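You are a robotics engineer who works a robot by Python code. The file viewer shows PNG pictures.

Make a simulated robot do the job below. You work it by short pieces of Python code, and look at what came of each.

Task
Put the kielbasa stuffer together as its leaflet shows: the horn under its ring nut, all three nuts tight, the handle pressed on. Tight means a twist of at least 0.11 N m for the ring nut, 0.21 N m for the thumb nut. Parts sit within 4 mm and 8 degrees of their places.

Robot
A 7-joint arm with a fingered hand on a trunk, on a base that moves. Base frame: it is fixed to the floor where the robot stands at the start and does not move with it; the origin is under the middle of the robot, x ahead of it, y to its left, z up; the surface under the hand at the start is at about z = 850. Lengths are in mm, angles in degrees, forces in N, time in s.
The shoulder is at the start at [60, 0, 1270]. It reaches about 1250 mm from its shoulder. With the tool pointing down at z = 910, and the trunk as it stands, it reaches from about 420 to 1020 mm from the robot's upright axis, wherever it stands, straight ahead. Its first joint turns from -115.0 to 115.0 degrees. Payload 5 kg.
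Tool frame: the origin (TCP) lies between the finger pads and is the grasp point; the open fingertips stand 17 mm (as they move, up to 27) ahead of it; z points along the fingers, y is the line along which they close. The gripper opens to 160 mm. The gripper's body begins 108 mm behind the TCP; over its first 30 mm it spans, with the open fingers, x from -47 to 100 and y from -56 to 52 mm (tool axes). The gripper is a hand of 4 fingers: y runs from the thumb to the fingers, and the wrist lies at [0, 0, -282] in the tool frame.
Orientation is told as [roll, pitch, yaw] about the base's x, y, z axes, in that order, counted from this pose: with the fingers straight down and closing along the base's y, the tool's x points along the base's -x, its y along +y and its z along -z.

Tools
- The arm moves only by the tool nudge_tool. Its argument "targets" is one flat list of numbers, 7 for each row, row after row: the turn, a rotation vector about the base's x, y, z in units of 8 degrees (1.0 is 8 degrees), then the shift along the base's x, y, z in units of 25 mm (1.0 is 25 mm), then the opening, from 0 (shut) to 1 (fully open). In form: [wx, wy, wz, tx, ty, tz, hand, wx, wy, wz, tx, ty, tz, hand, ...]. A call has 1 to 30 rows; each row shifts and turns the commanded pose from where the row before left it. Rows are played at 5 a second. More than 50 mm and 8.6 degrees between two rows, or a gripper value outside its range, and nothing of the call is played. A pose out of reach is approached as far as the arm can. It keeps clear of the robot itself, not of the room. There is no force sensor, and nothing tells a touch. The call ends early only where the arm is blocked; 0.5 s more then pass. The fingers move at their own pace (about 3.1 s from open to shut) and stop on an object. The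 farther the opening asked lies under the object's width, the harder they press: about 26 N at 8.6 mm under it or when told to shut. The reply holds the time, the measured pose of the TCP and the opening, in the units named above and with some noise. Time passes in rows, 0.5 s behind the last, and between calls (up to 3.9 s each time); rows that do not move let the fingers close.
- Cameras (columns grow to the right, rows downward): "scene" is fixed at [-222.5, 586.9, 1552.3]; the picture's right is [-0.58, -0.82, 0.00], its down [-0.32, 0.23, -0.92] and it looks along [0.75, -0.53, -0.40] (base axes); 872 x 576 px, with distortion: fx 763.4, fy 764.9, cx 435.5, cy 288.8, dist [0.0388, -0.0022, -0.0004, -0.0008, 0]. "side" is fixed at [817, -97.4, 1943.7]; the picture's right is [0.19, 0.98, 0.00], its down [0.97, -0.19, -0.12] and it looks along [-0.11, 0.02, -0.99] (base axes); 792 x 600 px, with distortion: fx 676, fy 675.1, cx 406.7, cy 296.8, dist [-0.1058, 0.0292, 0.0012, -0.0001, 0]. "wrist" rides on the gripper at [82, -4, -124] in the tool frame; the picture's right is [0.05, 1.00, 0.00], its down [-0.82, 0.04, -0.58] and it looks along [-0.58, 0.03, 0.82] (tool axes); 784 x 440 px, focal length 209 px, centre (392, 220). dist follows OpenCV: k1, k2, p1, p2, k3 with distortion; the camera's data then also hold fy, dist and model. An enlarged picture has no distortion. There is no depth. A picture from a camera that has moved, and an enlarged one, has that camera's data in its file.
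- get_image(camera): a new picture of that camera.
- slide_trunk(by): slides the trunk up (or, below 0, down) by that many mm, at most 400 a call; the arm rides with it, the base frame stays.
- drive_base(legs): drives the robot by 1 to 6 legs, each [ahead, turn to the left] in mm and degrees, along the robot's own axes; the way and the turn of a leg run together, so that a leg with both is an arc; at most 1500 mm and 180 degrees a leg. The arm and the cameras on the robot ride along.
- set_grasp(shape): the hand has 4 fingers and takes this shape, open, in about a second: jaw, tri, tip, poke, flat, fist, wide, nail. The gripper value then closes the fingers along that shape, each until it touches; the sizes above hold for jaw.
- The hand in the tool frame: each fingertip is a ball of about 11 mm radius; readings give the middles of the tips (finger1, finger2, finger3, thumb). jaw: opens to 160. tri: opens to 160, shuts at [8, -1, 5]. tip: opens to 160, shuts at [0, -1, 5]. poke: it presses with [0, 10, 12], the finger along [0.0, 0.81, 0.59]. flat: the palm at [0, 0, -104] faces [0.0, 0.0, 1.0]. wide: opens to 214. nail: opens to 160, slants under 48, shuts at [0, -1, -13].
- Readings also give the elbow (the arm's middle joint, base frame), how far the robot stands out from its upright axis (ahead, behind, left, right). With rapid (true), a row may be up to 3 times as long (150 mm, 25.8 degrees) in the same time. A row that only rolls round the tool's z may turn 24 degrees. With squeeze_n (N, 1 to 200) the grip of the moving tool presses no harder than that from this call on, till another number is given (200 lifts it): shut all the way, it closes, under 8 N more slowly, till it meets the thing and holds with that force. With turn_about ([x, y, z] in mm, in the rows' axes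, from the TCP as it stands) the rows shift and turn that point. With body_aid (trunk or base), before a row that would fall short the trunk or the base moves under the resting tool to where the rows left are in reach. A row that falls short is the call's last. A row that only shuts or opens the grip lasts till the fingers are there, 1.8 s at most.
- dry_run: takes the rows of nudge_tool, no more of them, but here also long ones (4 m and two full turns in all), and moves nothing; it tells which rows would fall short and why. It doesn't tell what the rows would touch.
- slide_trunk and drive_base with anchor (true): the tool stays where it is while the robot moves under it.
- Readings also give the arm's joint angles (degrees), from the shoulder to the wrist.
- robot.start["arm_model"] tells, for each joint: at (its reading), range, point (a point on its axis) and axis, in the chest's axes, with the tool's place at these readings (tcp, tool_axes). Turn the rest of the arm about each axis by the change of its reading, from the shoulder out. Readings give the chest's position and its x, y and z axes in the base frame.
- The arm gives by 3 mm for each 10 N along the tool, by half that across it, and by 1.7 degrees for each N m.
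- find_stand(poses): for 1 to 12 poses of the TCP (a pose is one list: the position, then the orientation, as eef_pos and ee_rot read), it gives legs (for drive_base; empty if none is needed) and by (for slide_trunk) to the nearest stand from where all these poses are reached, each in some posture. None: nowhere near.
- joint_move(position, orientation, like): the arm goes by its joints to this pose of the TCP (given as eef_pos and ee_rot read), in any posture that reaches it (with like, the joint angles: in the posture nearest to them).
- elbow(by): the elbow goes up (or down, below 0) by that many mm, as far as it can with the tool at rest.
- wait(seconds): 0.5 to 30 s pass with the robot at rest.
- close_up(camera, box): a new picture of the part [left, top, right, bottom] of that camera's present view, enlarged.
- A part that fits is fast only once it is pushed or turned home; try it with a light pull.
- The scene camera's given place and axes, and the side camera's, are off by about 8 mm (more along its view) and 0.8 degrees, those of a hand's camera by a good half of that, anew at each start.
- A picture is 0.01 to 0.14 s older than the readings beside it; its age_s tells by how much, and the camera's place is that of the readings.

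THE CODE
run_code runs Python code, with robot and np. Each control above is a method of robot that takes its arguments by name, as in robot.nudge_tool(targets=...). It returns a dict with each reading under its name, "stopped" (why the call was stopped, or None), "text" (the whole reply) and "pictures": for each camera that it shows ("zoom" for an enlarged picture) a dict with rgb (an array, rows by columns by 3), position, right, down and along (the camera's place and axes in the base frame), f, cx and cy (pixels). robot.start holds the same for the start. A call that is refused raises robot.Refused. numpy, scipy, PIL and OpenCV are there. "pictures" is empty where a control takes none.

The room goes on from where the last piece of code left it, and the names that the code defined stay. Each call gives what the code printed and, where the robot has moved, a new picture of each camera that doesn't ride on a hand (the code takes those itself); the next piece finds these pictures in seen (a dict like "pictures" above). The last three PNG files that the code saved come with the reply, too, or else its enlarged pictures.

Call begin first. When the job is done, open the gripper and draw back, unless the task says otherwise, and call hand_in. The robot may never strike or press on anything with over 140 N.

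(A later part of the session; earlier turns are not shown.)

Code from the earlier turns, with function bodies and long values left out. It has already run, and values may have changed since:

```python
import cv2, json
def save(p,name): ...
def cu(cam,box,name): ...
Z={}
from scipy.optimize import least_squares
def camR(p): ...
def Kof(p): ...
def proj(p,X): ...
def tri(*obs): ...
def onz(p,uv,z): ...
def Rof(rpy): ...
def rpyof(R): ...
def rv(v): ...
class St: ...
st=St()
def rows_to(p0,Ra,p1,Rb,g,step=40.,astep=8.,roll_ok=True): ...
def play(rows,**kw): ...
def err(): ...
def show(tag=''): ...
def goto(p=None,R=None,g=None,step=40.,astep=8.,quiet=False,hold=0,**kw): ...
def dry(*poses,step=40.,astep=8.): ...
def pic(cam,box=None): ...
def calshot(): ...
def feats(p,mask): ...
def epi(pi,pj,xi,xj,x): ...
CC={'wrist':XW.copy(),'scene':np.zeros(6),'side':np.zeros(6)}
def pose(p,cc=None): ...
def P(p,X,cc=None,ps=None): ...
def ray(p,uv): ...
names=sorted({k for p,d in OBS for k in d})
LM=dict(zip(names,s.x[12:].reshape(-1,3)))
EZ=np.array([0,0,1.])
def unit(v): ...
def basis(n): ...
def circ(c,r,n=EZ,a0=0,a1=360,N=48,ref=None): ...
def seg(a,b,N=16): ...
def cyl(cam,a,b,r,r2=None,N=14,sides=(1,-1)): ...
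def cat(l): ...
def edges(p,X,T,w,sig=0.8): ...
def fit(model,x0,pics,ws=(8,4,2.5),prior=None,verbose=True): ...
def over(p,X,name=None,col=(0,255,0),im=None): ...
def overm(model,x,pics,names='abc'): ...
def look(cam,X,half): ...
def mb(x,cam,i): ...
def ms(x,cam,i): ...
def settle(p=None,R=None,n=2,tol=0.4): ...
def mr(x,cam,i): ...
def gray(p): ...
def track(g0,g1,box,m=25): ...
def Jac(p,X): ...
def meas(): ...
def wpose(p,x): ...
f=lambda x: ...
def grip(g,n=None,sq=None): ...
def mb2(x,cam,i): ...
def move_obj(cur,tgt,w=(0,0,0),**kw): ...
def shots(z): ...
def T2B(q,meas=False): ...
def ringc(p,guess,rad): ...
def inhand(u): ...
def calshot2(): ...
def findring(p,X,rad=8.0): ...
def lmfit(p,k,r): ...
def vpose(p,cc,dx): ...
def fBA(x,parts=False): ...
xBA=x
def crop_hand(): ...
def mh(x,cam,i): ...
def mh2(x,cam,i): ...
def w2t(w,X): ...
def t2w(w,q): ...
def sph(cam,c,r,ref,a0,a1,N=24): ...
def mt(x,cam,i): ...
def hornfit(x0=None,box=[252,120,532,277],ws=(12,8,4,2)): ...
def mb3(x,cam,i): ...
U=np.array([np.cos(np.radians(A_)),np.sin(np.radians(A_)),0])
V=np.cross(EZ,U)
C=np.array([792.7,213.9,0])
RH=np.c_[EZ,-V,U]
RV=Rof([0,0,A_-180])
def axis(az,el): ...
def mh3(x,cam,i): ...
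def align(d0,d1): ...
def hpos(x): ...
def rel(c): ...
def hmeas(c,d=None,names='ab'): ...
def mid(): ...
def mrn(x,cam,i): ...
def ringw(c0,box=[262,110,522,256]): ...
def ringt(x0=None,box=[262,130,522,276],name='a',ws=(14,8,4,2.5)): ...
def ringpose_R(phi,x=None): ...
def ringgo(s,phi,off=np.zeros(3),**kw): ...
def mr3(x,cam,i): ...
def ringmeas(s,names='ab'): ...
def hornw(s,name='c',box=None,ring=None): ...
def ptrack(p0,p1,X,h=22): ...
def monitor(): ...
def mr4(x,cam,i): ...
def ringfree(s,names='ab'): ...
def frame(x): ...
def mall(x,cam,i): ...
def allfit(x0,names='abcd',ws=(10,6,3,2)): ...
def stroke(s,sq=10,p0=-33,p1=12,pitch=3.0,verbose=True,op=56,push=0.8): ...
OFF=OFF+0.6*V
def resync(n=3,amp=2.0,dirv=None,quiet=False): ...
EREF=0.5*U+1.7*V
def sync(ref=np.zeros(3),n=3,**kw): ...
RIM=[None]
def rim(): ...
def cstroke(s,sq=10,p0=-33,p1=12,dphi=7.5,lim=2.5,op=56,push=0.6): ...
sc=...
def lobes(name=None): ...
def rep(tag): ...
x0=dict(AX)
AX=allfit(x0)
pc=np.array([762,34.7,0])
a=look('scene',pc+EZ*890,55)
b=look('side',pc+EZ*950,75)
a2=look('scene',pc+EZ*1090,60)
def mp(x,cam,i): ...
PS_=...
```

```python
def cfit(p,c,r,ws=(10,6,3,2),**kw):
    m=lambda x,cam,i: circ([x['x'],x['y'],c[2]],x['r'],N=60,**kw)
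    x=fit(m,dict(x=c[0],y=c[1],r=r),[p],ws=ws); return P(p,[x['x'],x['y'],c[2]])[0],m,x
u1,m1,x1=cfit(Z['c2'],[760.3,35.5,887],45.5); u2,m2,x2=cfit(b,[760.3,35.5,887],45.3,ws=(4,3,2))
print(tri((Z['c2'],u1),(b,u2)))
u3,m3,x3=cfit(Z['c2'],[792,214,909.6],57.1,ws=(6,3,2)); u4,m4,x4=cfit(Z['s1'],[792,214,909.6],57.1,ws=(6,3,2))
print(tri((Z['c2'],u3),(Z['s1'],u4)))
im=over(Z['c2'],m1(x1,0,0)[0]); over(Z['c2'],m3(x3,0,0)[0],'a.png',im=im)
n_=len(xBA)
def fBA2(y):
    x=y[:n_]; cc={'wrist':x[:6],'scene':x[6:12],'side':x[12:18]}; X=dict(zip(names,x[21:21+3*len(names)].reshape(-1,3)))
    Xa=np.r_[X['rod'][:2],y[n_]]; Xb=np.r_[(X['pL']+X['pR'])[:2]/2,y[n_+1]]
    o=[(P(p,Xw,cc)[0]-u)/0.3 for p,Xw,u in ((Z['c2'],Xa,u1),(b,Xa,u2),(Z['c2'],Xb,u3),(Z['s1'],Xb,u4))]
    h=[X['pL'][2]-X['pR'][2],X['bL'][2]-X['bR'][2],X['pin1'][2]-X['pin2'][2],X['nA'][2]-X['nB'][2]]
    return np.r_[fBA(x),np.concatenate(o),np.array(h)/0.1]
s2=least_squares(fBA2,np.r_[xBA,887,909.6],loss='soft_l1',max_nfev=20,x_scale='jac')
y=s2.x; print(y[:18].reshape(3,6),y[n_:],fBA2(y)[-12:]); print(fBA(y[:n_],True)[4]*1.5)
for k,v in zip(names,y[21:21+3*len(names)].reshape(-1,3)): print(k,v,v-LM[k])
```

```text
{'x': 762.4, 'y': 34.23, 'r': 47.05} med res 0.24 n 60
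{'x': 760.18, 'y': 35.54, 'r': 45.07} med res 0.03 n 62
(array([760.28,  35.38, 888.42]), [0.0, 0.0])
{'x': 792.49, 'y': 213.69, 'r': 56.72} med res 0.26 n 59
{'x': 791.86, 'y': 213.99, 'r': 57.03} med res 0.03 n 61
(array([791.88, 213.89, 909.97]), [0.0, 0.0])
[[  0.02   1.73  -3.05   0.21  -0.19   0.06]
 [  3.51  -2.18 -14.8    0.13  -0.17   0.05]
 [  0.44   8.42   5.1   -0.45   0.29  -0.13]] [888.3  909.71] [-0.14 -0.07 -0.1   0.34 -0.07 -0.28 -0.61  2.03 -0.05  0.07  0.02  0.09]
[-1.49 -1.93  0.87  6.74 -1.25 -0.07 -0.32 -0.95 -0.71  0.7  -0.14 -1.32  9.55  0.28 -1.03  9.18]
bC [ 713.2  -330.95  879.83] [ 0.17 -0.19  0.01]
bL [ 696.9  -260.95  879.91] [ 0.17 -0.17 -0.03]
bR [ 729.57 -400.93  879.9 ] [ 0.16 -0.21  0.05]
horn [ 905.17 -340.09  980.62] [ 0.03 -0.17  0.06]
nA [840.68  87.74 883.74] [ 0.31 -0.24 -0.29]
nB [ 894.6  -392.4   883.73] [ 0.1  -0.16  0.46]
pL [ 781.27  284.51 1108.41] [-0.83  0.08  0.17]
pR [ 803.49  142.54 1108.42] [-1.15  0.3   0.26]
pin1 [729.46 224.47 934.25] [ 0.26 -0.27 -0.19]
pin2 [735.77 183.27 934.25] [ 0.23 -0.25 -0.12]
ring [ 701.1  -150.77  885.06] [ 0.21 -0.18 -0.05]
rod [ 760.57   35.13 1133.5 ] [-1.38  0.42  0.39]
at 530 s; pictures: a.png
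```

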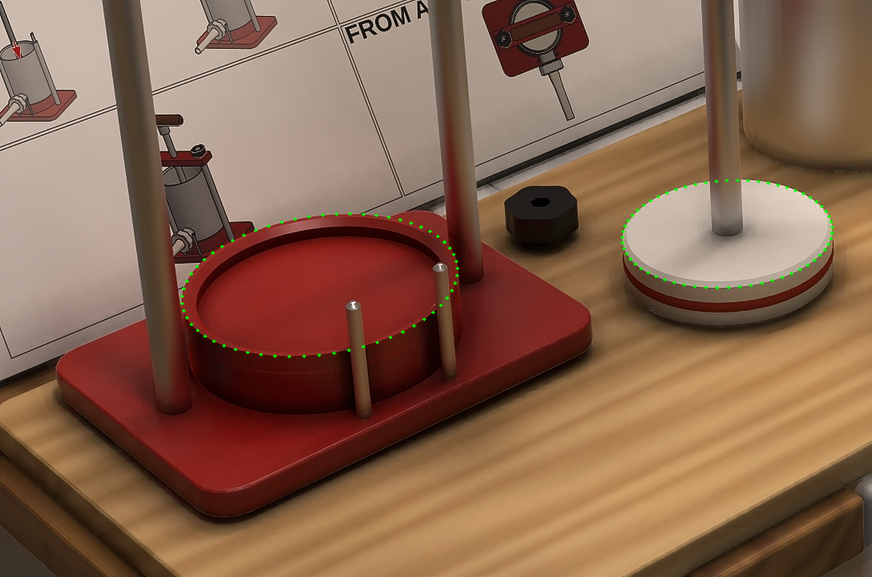

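```python
xBA=y[:n_].copy(); CC['wrist']=xBA[:6].copy();CC['scene']=xBA[6:12].copy();CC['side']=xBA[12:18].copy()
for k,v in zip(names,xBA[21:21+3*len(names)].reshape(-1,3)): LM[k]=v.copy()
C=np.r_[(LM['pL']+LM['pR'])[:2]/2,0]; pc=np.r_[LM['rod'][:2],0]; print(C,np.degrees(np.arctan2(*(LM['pL']-LM['pR'])[[1,0]]))-90)
tg=pc+EZ*1070-5*U
dry((tg-170*U,RH),(tg,RH),(tg+EZ*200,RH),(C-80*U+EZ*1270,RH),(C+EZ*1270,RH),(C+EZ*1105,RH))
goto(tg-170*U,RH,step=30,g=45/160); goto(tg-40*U,step=20,hold=3)
def rodw(c0,box=[262,60,522,330],name='a'):
    w=pic('wrist',box)
    def m(x,cam,i):
        c=np.array([x['x'],x['y'],0]); zt=c0[2]
        return cat([cyl(cam,c+EZ*(zt-150),c+EZ*(zt-22),7,N=30),cyl(cam,c+EZ*(zt-15),c+EZ*(zt-3),5,N=8)])
    x=fit(m,dict(x=c0[0],y=c0[1]),[w],ws=(10,6,3,2)); overm(m,x,[w],name); return np.array([x['x'],x['y'],c0[2]]),w
c,w=rodw(LM['rod']); q=w2t(w,[c[0],c[1],1070]); print('rod in tool',q)
```

```text
[792.38 213.52   0.  ] 8.897223538791522
every row is in reach
fingertips at the last pose, as now bent (base frame): [[805.0, 175.0, 1136.0], [805.0, 175.0, 1106.0], [805.0, 176.0, 1076.0], [790.0, 254.0, 1106.0]]
 pos [ 589.4    8.  1071.6] rpy [-83.5  89.9 105.5] open 44.2 | err [1.7  0.09 1.6 ] [0.1  0.03 0.05] | J [-12.8  56.3 -18.7 122.   -6.5 -88.7 106. ]
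 pos [ 715.6   27.6 1070. ] rpy [  28.6   89.8 -142.4] open 44.2 | err [-0.51 -0.53 -0.  ] [-0.12  0.16  0.05] | J [-13.   60.1 -18.4 103.8  -5.3 -74.  107.3]
{'x': 762.36, 'y': 35.45} med res 0.24 n 78
rod in tool [ 0.15 -0.44 47.41]
at 534 s; pictures: scene, side, a.png
```

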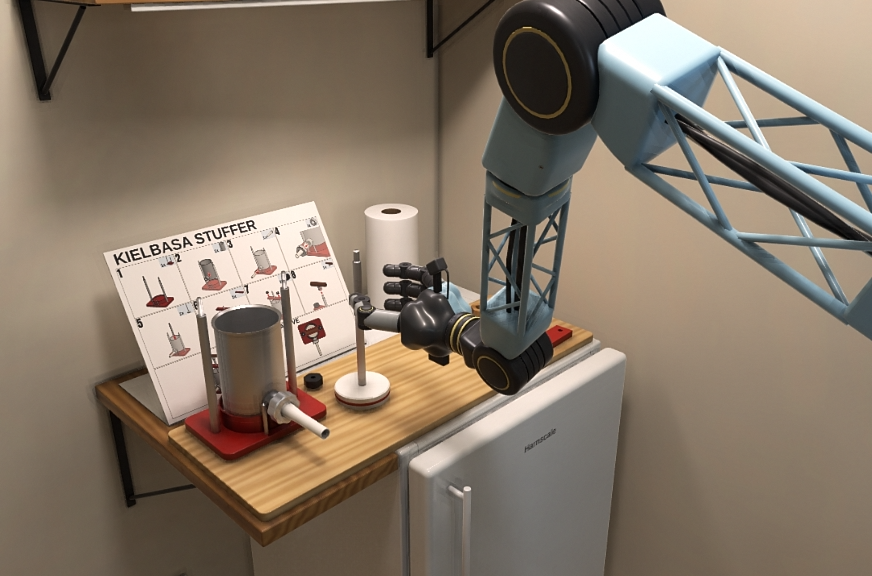

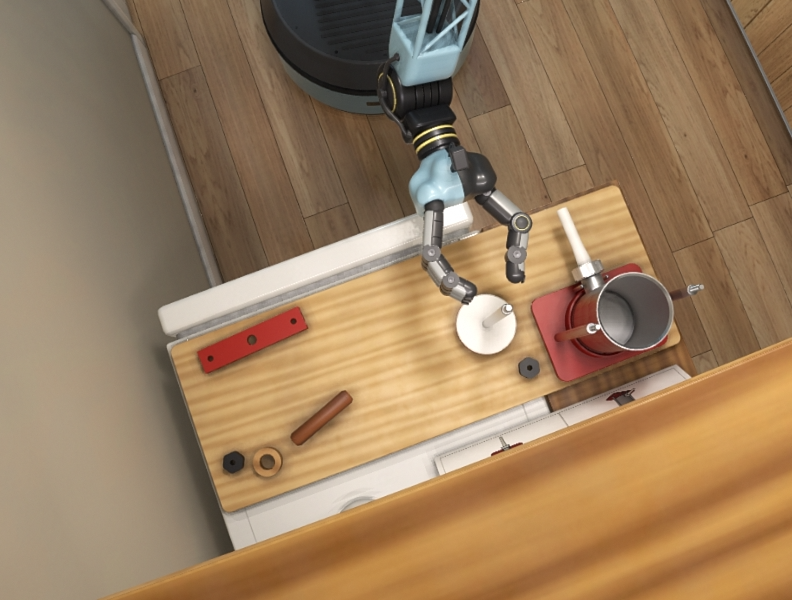

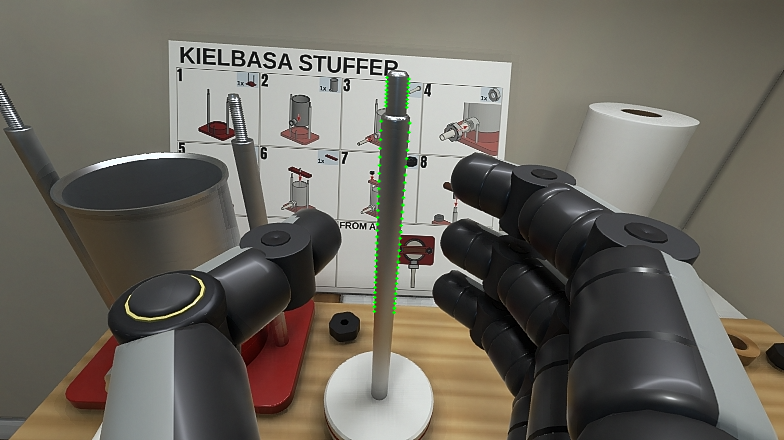

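```python
goto(st.p+41.5*U,step=10,g=28/160,hold=4)
b=look('side',pc+EZ*1080,50); save(b,'b.png')
im=b['rgb'].copy()
tips=np.array(st.r['fingertips']); print(tips)
def mt2(x,cam,i):
    l=[]
    for k in (0,3):
        c=T2B(tips[k],True)+x['u']*U+x['v']*V; l.append(sph(cam,c,11.3,V if k==0 else -V,-70,70))
    return cat(l)
x=fit(mt2,dict(u=0,v=0),[b],ws=(12,6,3)); overm(mt2,x,[b],'b')
cen=(T2B(tips[:3].mean(0),True)+T2B(tips[3],True))/2+x['u']*U+x['v']*V; e=pc-cen; print('rod - pinch centre (U,V)',e@U,e@V)
```

```text
pos [ 756.9   36.  1071. ] rpy [  27.7   89.8 -143.5] open 27.9 | err [-0.21  1.41  1.  ] [-0.12  0.16 -0.15] | J [-13.   62.  -18.3  97.3  -4.9 -69.3 107.8]
[[ 29.7  25.1   5.4]
 [ -0.3  25.    5.7]
 [-30.   25.1   6.1]
 [  0.2 -25.6   4.5]]
{'u': 0.79, 'v': -1.22} med res 0.79 n 43
rod - pinch centre (U,V) -2.4210595642024457 -0.4613929399066809
at 536 s; pictures: scene, side, b.png
```

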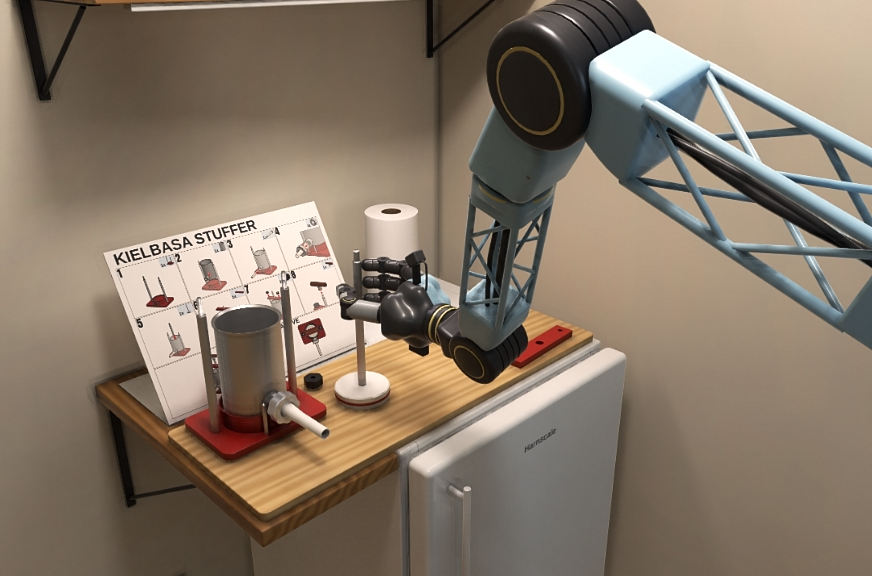

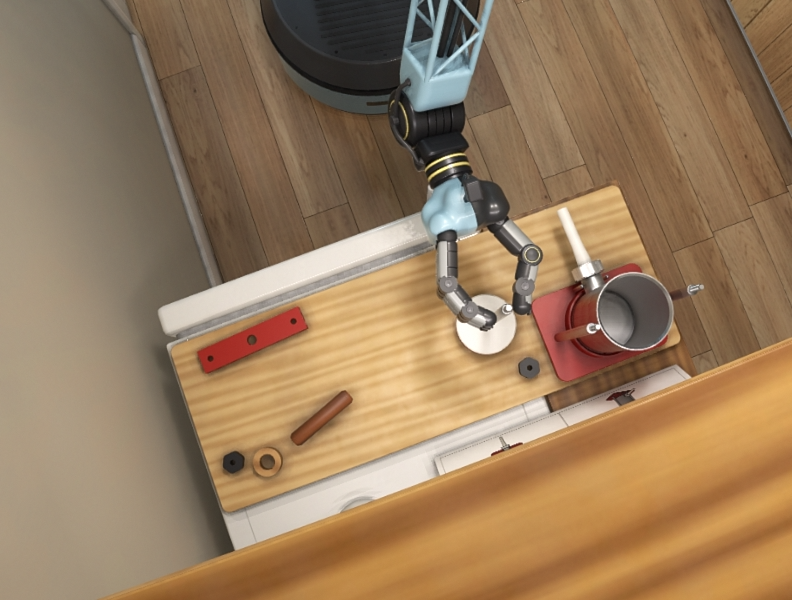

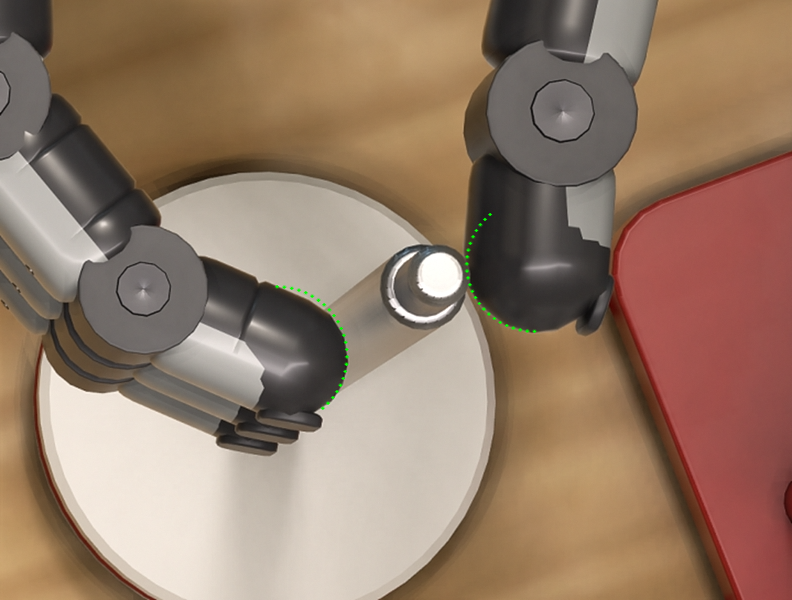

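```python
goto(st.p-1.6*U,quiet=True,hold=1)
grip(0,3,sq=10); grip(0,2,sq=24)
goto(st.p+[0,0,15],step=3,hold=3); print(st.r['opening'],st.r['fingertips'])
save(look('side',pc+EZ*1080,60),'b.png'); save(look('scene',pc+EZ*1010,160),'a.png')
```

```text
open 11.2 tips [[30.8, 15.7, 5.9], [0.6, 15.8, 5.6], [-30.4, 16.3, 5.9], [-0.2, -16.8, 4.0]]
open 10.5 tips [[29.6, 14.8, 6.2], [0.4, 15.2, 5.9], [-30.2, 14.8, 6.2], [-0.2, -15.5, 2.8]]
 pos [ 757.3   33.9 1085. ] rpy [  19.3   89.6 -151.9] open 10.8 | err [ 1.77 -0.44 -0.  ] [-0.19  0.35 -0.15] | J [-12.9  60.4 -18.3  98.3  -5.5 -68.6 107.8]
10.8 [[29.6, 14.8, 6.2], [0.4, 15.2, 5.9], [-30.2, 14.8, 6.2], [-0.2, -15.5, 2.8]]
at 540 s; pictures: scene, side, b.png, a.png
```

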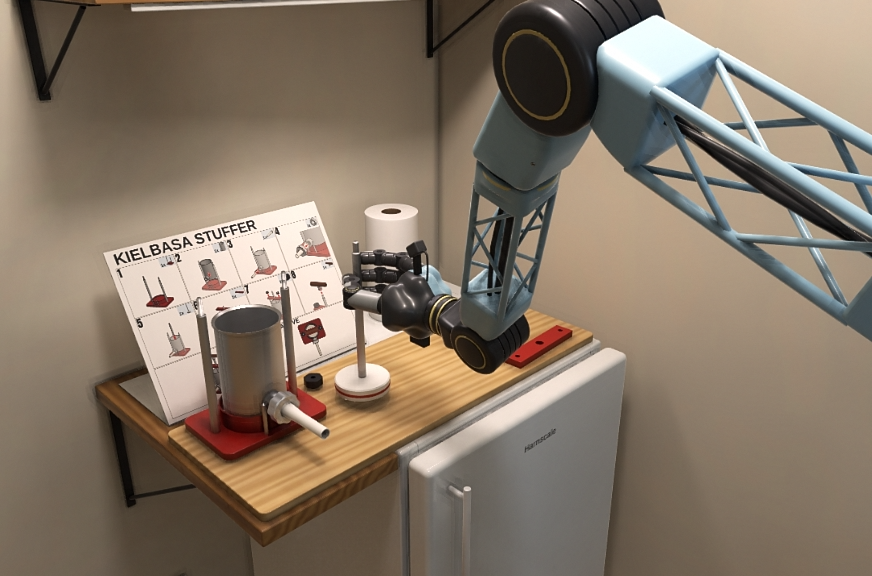

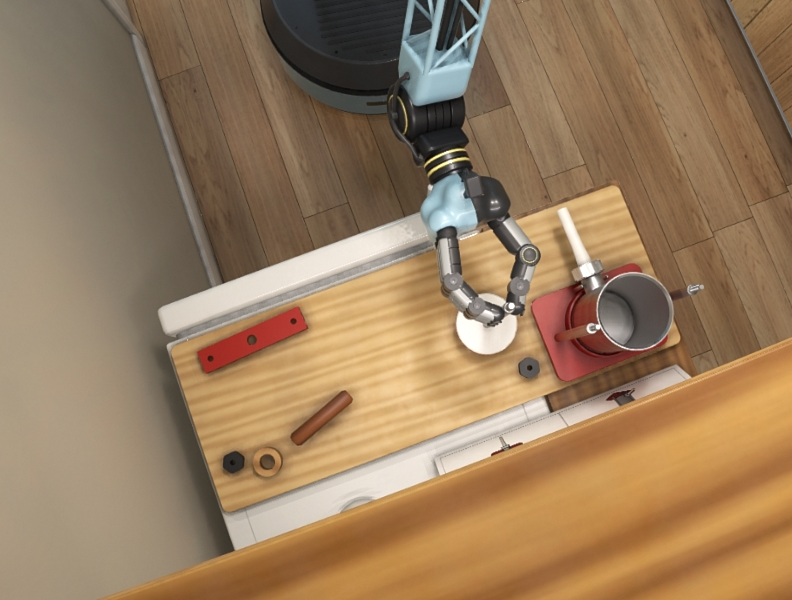

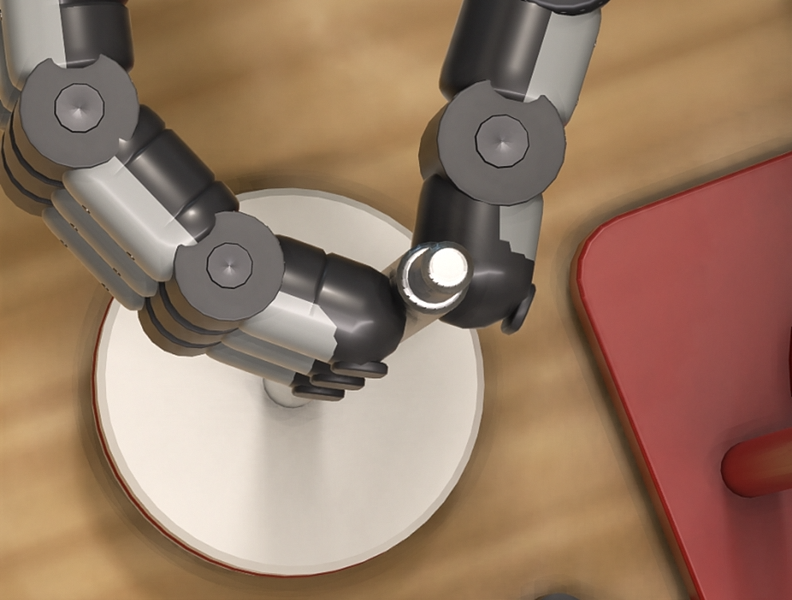

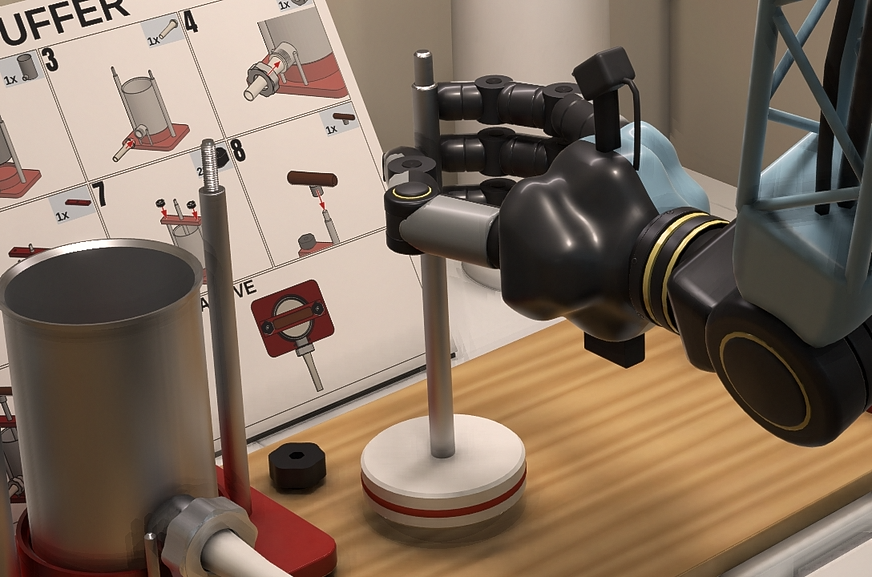

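```python
a,b=shots(903)
def mrim(x,cam,i):
    c=np.array([x['x'],x['y'],x['z']])
    if i==0: return cat([circ(c,53.1,ref=cam-c,a0=95,a1=265,N=40),cyl(cam,c-EZ*20,c-EZ*100,50)])
    return circ(c,53.0,N=60)
RB=fit(mrim,dict(x=792,y=213,z=1051),[a,b],ws=(6,3,2)); CB=np.array([RB['x'],RB['y'],RB['z']])
goto(st.p-30*U+EZ*193,step=20,quiet=True)
goto(C-95*U+EZ*1278-181*V,step=15,quiet=True)
goto(C-95*U+EZ*1278,step=20,quiet=True)
goto(C-5*U+EZ*1278,step=15,hold=4)
def mpis(x,cam,i):
    c=np.array([x['x'],x['y'],x['z']]); n=rv([x['tx'],x['ty'],0])@EZ; l=[]   # c: centre of the disc's underside
    if i==0: l+=[circ(c+n*20,47.2,n=n,ref=cam-c,a0=-100,a1=100,N=30),circ(c+n*22,45.1,n=n,N=50),cyl(cam,c+n*30,c+n*150,7),cyl(cam,c+n*251,c+n*263,5,N=6)]
    if i==1: l+=[circ(c+n*22,45.1,n=n,N=60),circ(c+n*266.3,3.8,n=n,N=16),cyl(cam,c+n*40,c+n*150,7)]
    return cat(l)
def pismeas(z,x0=None,ws=(12,6,3,2),names='ab'):
    a=look('scene',C+EZ*(z+110),165); b=look('side',C+EZ*(z+130),90)
    x=fit(mpis,x0 or dict(x=C[0],y=C[1],z=z,tx=0,ty=0),[a,b],ws=ws); overm(mpis,x,[a,b],names); print('disc - barrel',np.array([x['x'],x['y'],x['z']])-CB); return x
x=pismeas(1075)
```

```text
{'x': 792.7, 'y': 213.25, 'z': 1050.48} med res 0.51 n 131
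 pos [ 787.2  211.7 1279.7] rpy [  22.6   89.8 -148.4] open 10.9 | err [-0.24 -1.04  1.7 ] [-0.1   0.17  0.05] | J [-26.4  46.1 -18.7  93.4   5.7 -46.9  99.4]
{'x': 795.37, 'y': 212.33, 'z': 1074.87, 'tx': -0.03, 'ty': -0.05} med res 0.38 n 187
disc - barrel [ 2.67 -0.92 24.39]
at 549 s; pictures: scene, side, a.png, b.png
```

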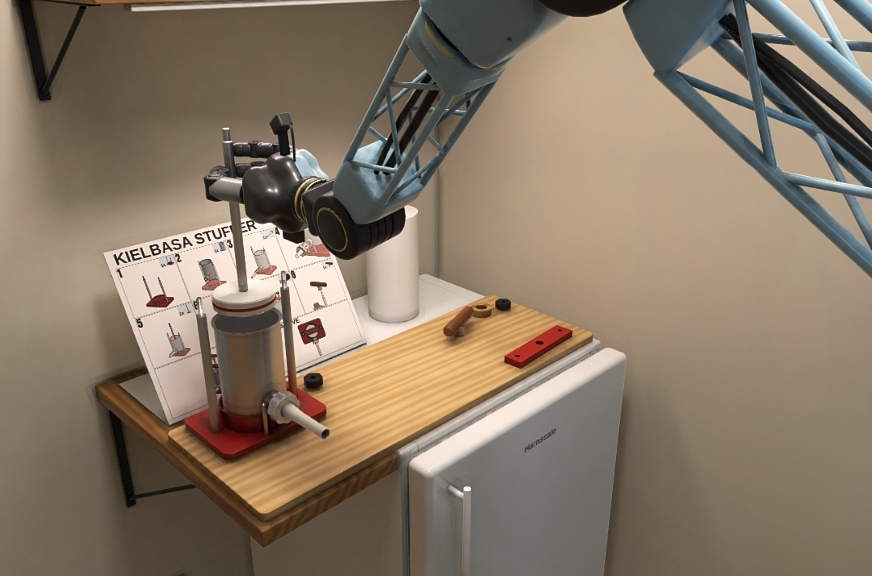

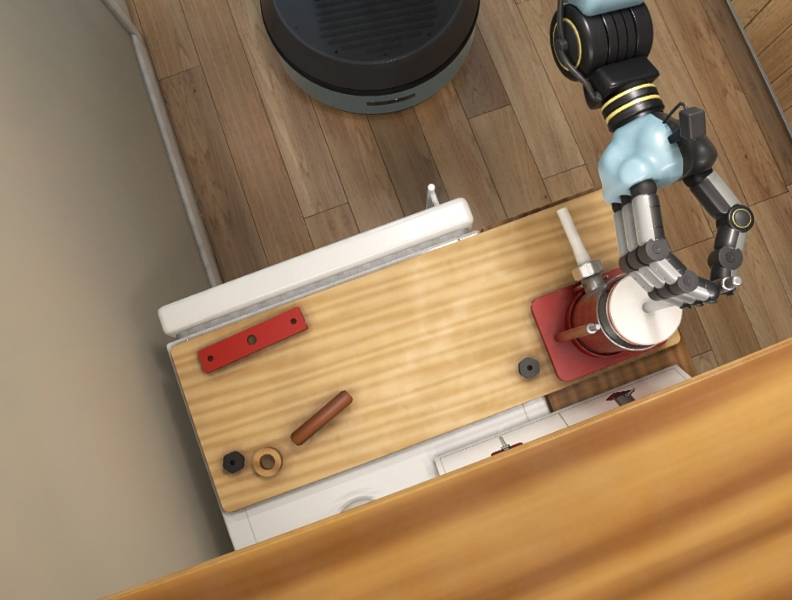

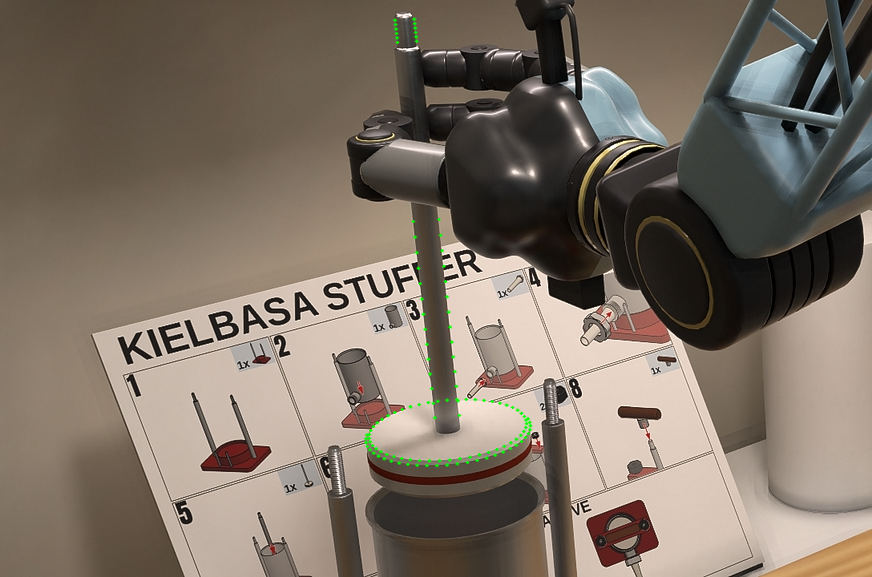

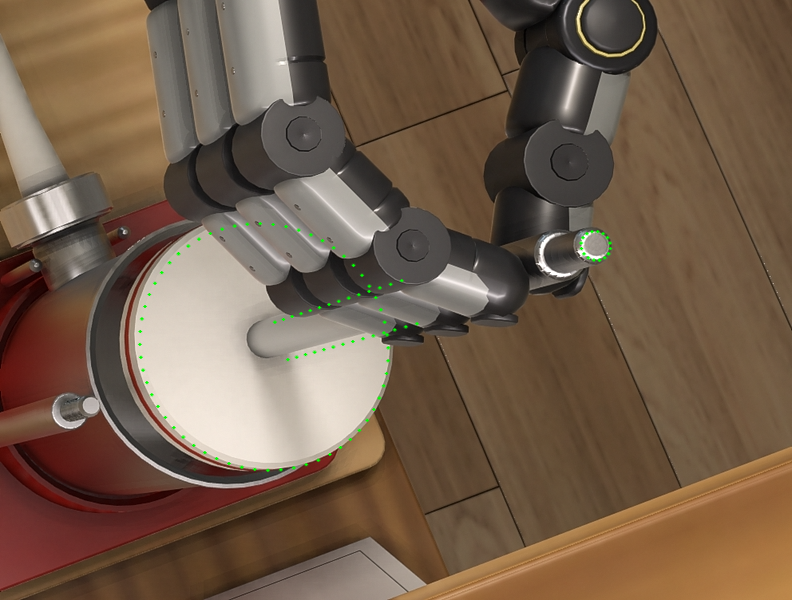

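```python
def mpis(x,cam,i):
    c=np.array([x['x'],x['y'],x['z']]); n=rv([x['tx'],x['ty'],0])@EZ; l=[]
    if i==0: l+=[circ(c+n*20,47.2,n=n,ref=cam-c,a0=-100,a1=100,N=30),circ(c+n*22,45.1,n=n,ref=cam-c,a0=130,a1=230,N=30),cyl(cam,c+n*30,c+n*130,7),cyl(cam,c+n*251,c+n*263,5,N=6)]
    if i==1: l+=[circ(c+n*20,47.2,n=n,ref=cam-c,a0=70,a1=200,N=30),circ(c+n*22,45.1,n=n,ref=cam-c,a0=-40,a1=120,N=30),circ(c+n*266.3,3.8,n=n,N=16),cyl(cam,c+n*26,c+n*70,7)]
    return cat(l)
x0=dict(x); x0['x']-=1.5; x0['ty']=0.3
x=pismeas(1075,x0,ws=(4,3,2),names='-b')
```

```text
{'x': 792.7, 'y': 213.35, 'z': 1075.74, 'tx': 0.27, 'ty': 0.53} med res 0.24 n 179
disc - barrel [ 0.    0.1  25.26]
at 549 s; pictures: b.png
```

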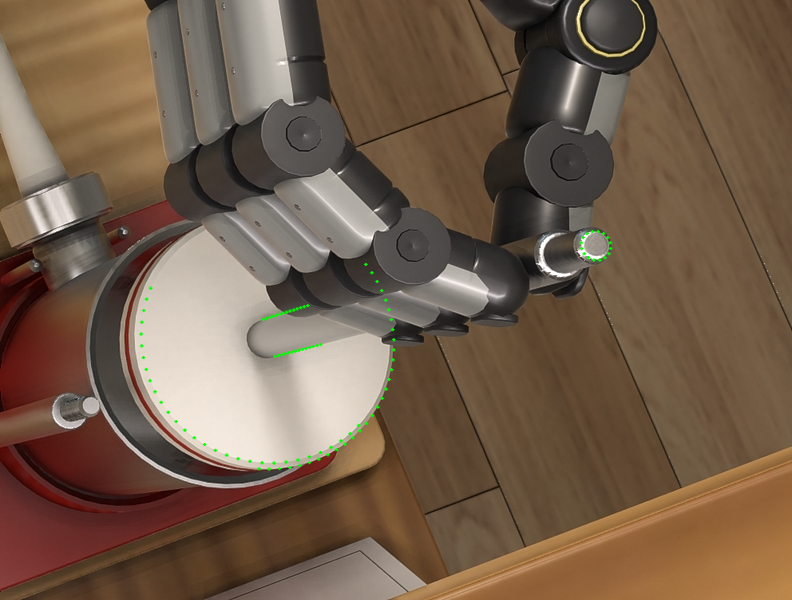

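```python
cur=np.array([x['x'],x['y'],x['z']])
move_obj(cur,[CB[0],CB[1],1056],(-x['tx'],-x['ty'],0),step=5,hold=3)
x=pismeas(1056,dict(x=CB[0],y=CB[1],z=1056,tx=0,ty=0),ws=(5,3,2),names='--')
e=CB-np.array([x['x'],x['y'],x['z']])
goto(st.p+[e[0]*.8,e[1]*.8,-4],step=2,quiet=True)
goto(st.p+[0,0,-22],step=3,hold=3); print(st.r['fingertips'])
x=pismeas(1030,dict(x=CB[0],y=CB[1],z=1030,tx=0,ty=0),ws=(5,3,2))
```

```text
pos [ 785.7  213.5 1260.1] rpy [161.4  89.7  -9.7] open 10.8 | err [ 0.13 -0.1   1.9 ] [ 0.22  0.23 -0.05] | J [-26.3  47.7 -18.2  93.7   6.5 -49.3  99.1]
{'x': 792.34, 'y': 215.18, 'z': 1056.47, 'tx': 0.27, 'ty': -0.01} med res 0.19 n 183
disc - barrel [-0.36  1.93  5.99]
 pos [ 785.3  212.8 1234.5] rpy [154.   89.7 -17.3] open 10.7 | err [-0.56  0.75  2.3 ] [ 0.18  0.24 -0.25] | J [-25.8  49.7 -17.6  93.7   6.7 -51.4  99. ]
[[29.6, 14.8, 6.2], [0.4, 15.2, 5.9], [-30.2, 14.8, 6.2], [-0.2, -15.5, 2.8]]
{'x': 792.81, 'y': 214.05, 'z': 1030.6, 'tx': 0.38, 'ty': -0.21} med res 0.24 n 199
disc - barrel [  0.11   0.8  -19.88]
at 554 s; pictures: scene, side, a.png, b.png
```

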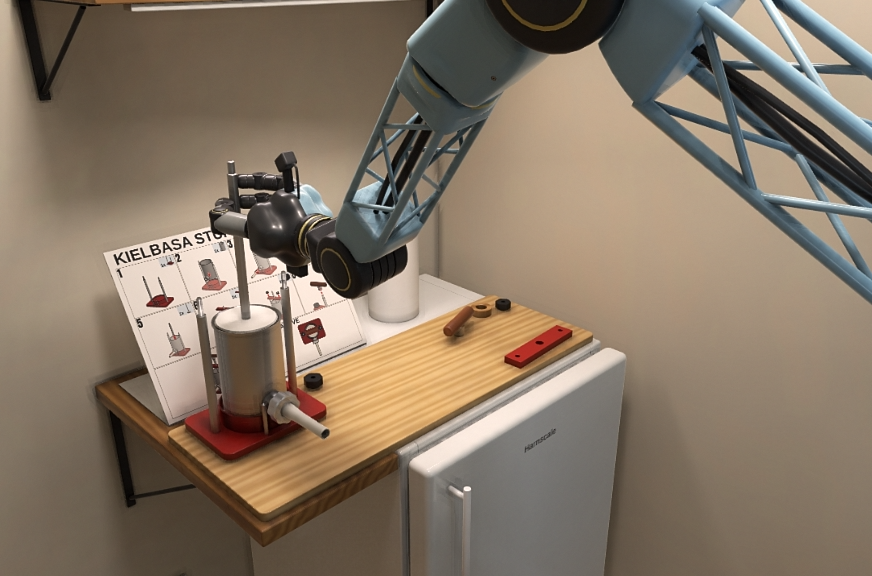

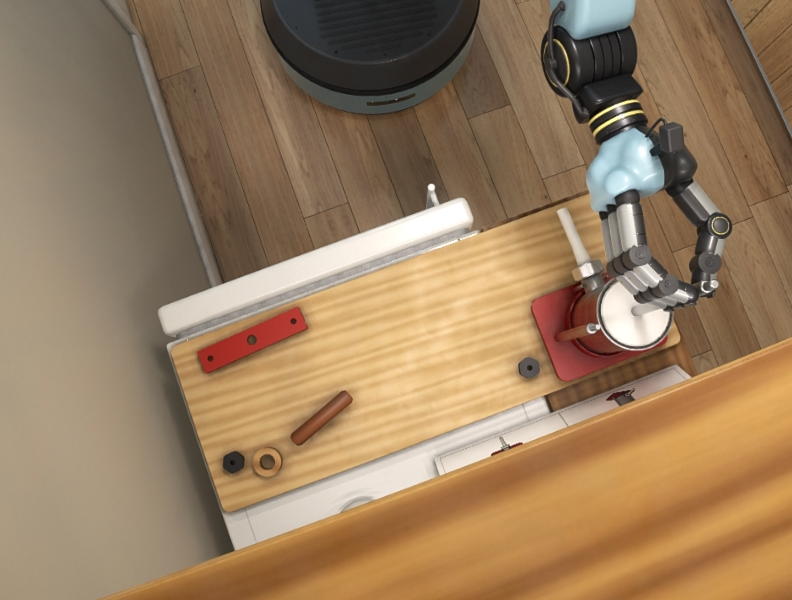

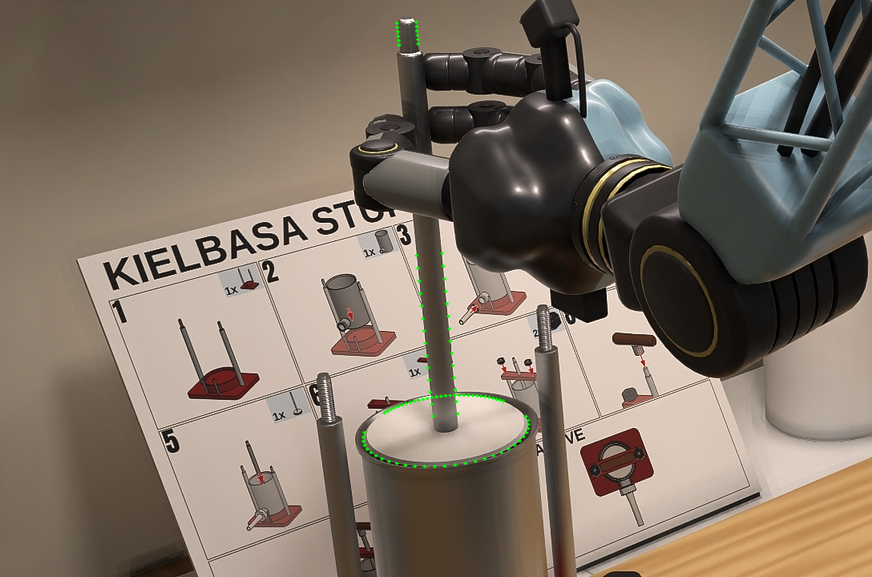

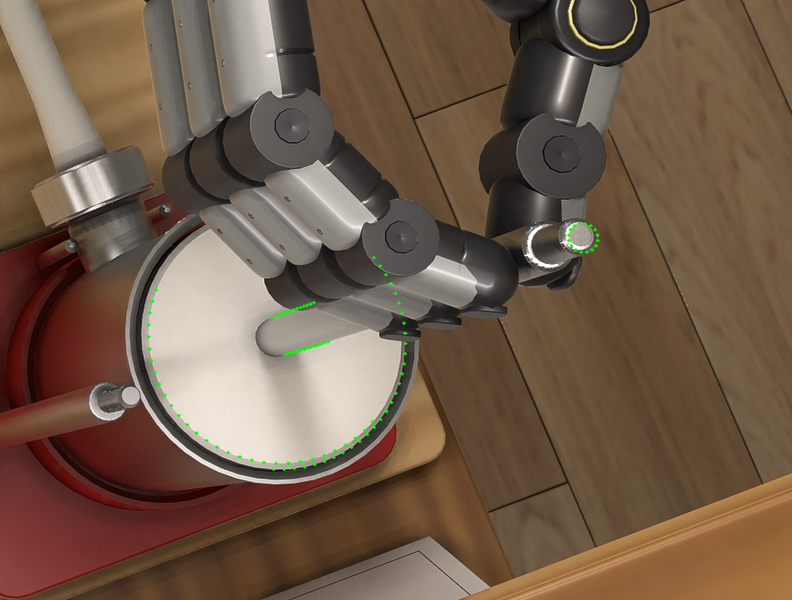

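```python
def rodtop(z,xy=None,names='--',ws=(8,4,2),box=45):
    xy=CB[:2] if xy is None else xy; c0=np.r_[xy,z]
    a=look('scene',c0-EZ*15,box); b=look('side',c0,box)
    def m(x,cam,i):
        c=np.array([x['x'],x['y'],x['z']])
        if i==0: return cat([cyl(cam,c-EZ*15,c-EZ*3,5,N=10),circ(c,3.7,ref=cam-c,a0=110,a1=250,N=12),cyl(cam,c-EZ*28,c-EZ*21,7,N=6)])
        return cat([circ(c,3.6,N=24),circ(c-EZ*1.4,5,ref=cam-c,a0=90,a1=270,N=12),circ(c-EZ*19.5,7,ref=cam-c,a0=-100,a1=100,N=14)])
    x=fit(m,dict(x=c0[0],y=c0[1],z=z),[a,b],ws=ws); overm(m,x,[a,b],names); return np.array([x['x'],x['y'],x['z']])
zb=1030.6
for dz in (30,40,35):
    goto(st.p-EZ*dz,step=6,hold=2); zb-=dz; t=rodtop(zb+266.3); print('  underside z',t[2]-266.3,'expected',zb)
t=rodtop(zb+266.3,names='ab')
```

```text
pos [ 785.1  211.5 1202.9] rpy [155.   89.6 -16.2] open 10.7 | err [-0.76 -0.55  0.7 ] [ 0.16  0.15 -0.15] | J [-25.7  52.5 -17.6  93.3   7.3 -53.6  99.4]
{'x': 793.13, 'y': 212.95, 'z': 1266.55} med res 0.41 n 41
  underside z 1000.25 expected 1000.5999999999999
 pos [ 785.4  213.4 1164.6] rpy [152.   89.6 -19.1] open 10.7 | err [-0.46  1.35  2.4 ] [ 0.14  0.15 -0.05] | J [-25.8  56.  -17.6  92.4   8.1 -56.   99.9]
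{'x': 792.57, 'y': 212.45, 'z': 1225.57} med res 0.38 n 91
  underside z 959.27 expected 960.5999999999999
 pos [ 785.3  212.1 1128.9] rpy [153.2  89.8 -17.8] open 10.7 | err [-0.56  0.05  1.7 ] [0.21 0.34 0.05] | J [-25.1  59.1 -16.7  91.3   8.7 -58.1  99.6]
{'x': 792.37, 'y': 212.6, 'z': 1192.35} med res 0.52 n 84
  underside z 926.05 expected 925.5999999999999
{'x': 792.37, 'y': 212.6, 'z': 1192.36} med res 0.52 n 85
at 559 s; pictures: scene, side, a.png, b.png
```

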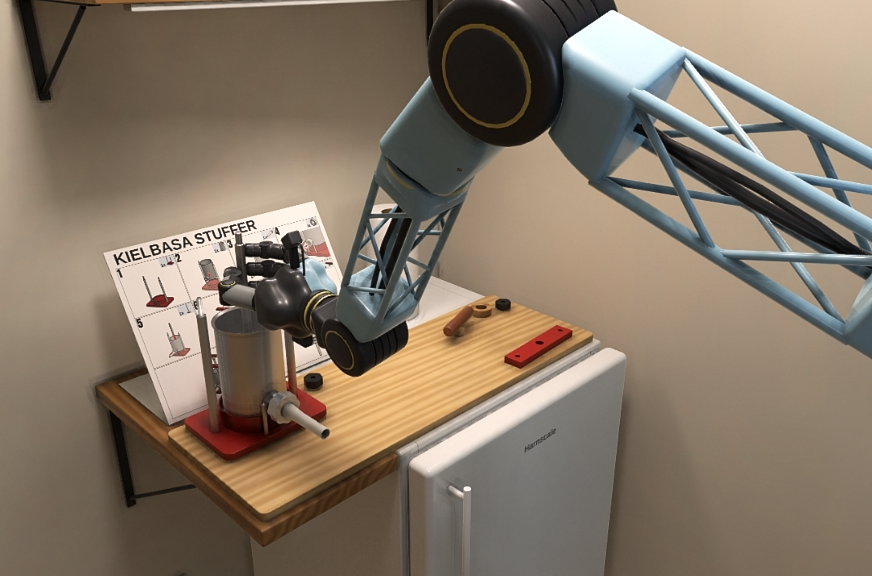

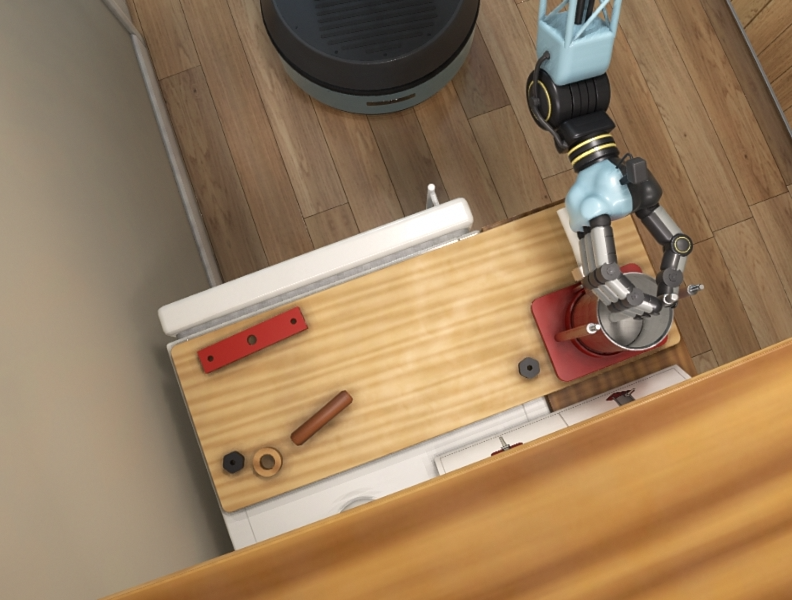

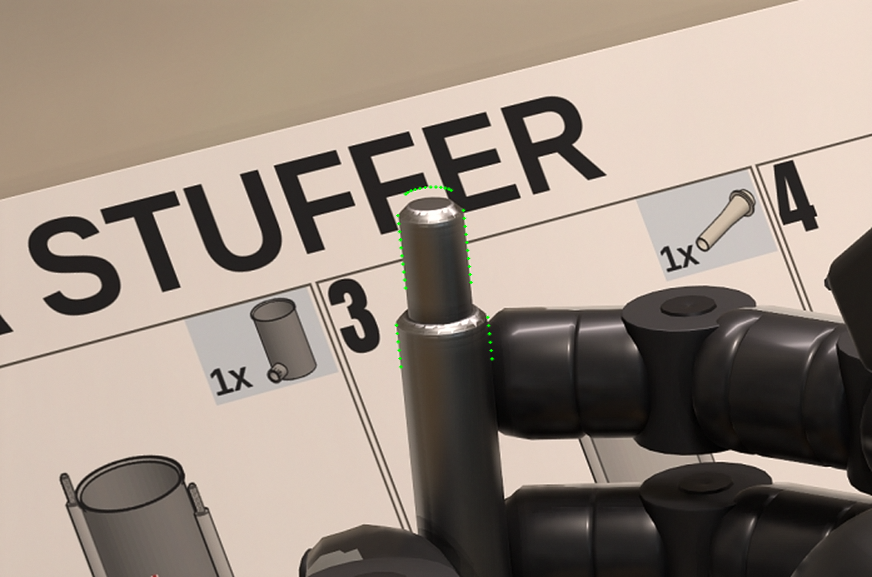

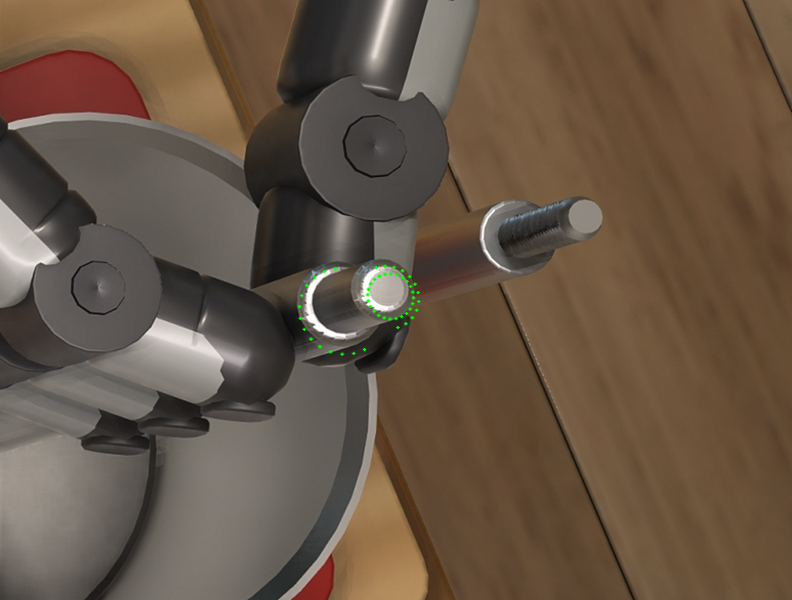

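```python
SB=[190,215,300,288]
p0=pic('scene',SB); Xs=np.array([791.8,212.6,1190.7-18.5]); u=P(p0,Xs)[0].astype(int); print(u)
tpl=gray(p0)[u[1]-16:u[1]+20,u[0]-34:u[0]+34]
def shoulder():
    p=pic('scene',SB); res=cv2.matchTemplate(gray(p),tpl,cv2.TM_CCOEFF_NORMED); _,mx,_,(i,j)=cv2.minMaxLoc(res)
    dv=j+16-u[1]; return dv/((P(p0,Xs-EZ)-P(p0,Xs))[0][1]),mx
tot=0
for dz in (8,5,3,2,2,2,2):
    goto(st.p-EZ*dz,step=2,hold=2,quiet=True); tot+=dz; d,mx=shoulder(); e,w=err(); print(tot,'rod down %.1f (%.2f)'%(d,mx),'z err %.1f'%e[2],'pitch err %.2f'%(w@V))
    if tot-d>3.2: break
save(pic('scene',SB),'a.png')
```

```text
[390 229]
8 rod down 8.5 (0.98) z err 0.8 pitch err 0.12
13 rod down 13.2 (0.98) z err 0.2 pitch err 0.12
16 rod down 16.2 (0.99) z err 0.9 pitch err 0.11
18 rod down 18.1 (0.99) z err 1.2 pitch err 0.16
20 rod down 18.3 (0.97) z err 2.8 pitch err -0.01
22 rod down 18.5 (0.97) z err 4.9 pitch err -0.02
at 564 s; pictures: scene, side, a.png
```

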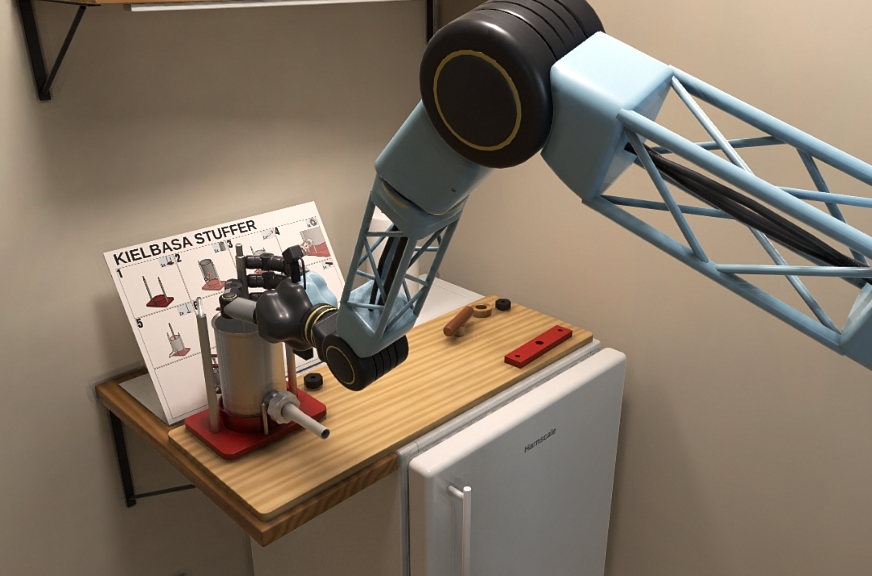

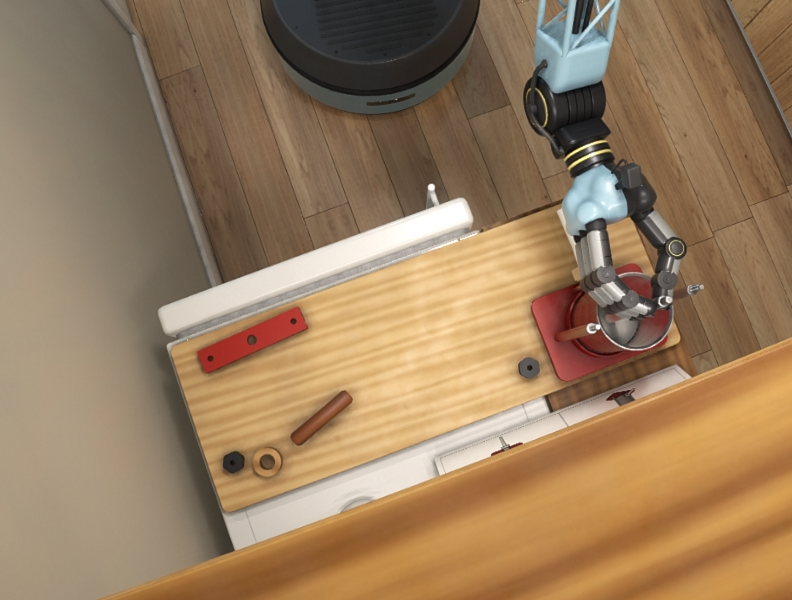

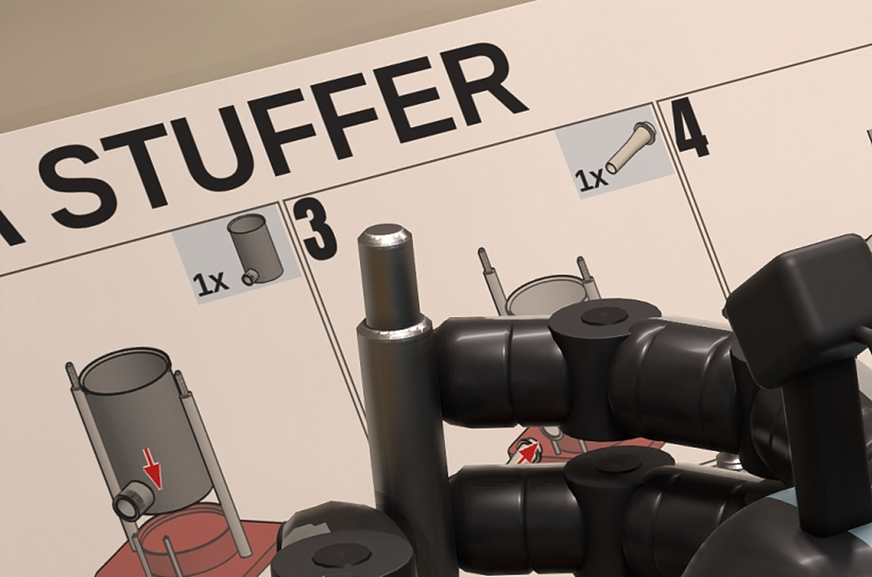

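```python
goto(st.p+EZ*3.5,step=2,hold=1,quiet=True)
grip(0,2,sq=8); grip(34/160,3)
goto(st.p-U*150,step=15,quiet=True)
goto([560,150,1130],RH,step=25)
goto([540,100,1120],rv(-45*V)@RV,astep=6)
goto([480,-100,1080],RV,astep=6)
ROD=rodtop(1172.3,names='ab',ws=(5,3,2)); print(ROD-C)
a=look('scene',LM['bC'],60); b=look('side',LM['bC'],80)
save(a,'c.png'); Z['cb1']=a; Z['cb2']=b
```

```text
open 9.8 tips [[29.6, 14.8, 6.2], [0.4, 15.2, 5.9], [-29.7, 14.1, 5.8], [-0.1, -17.0, 3.8]]
open 32.8 tips [[30.1, 26.9, 6.8], [0.9, 27.4, 7.7], [-30.1, 27.8, 6.1], [0.3, -30.5, 3.9]]
 pos [ 561.7  151.4 1130. ] rpy [-26.7  89.8 162.2] open 32.9 | err [1.7 1.4 0. ] [ 0.06  0.19 -0.05] | J [-28.6  48.1 -17.8 127.1   7.4 -82.  102.4]
 pos [ 539.6   98.6 1121.1] rpy [   0.1   44.9 -171. ] open 32.9 | err [-0.4 -1.4  1.1] [-0.09  0.09 -0.02] | J [-16.9  27.5 -11.4 121.9 -20.5 -15.  111.9]
 pos [ 479.9 -100.6 1081.5] rpy [  -0.1   -0.1 -171.1] open 32.9 | err [-0.1 -0.6  1.5] [ 0.08  0.11 -0.05] | J [ 28.1  37.8  26.8  99.4 -21.6  48.3  89.6]
{'x': 792.25, 'y': 212.99, 'z': 1172.26} med res 0.56 n 95
[  -0.13   -0.53 1172.26]
at 577 s; pictures: scene, side, a.png, b.png, c.png
```

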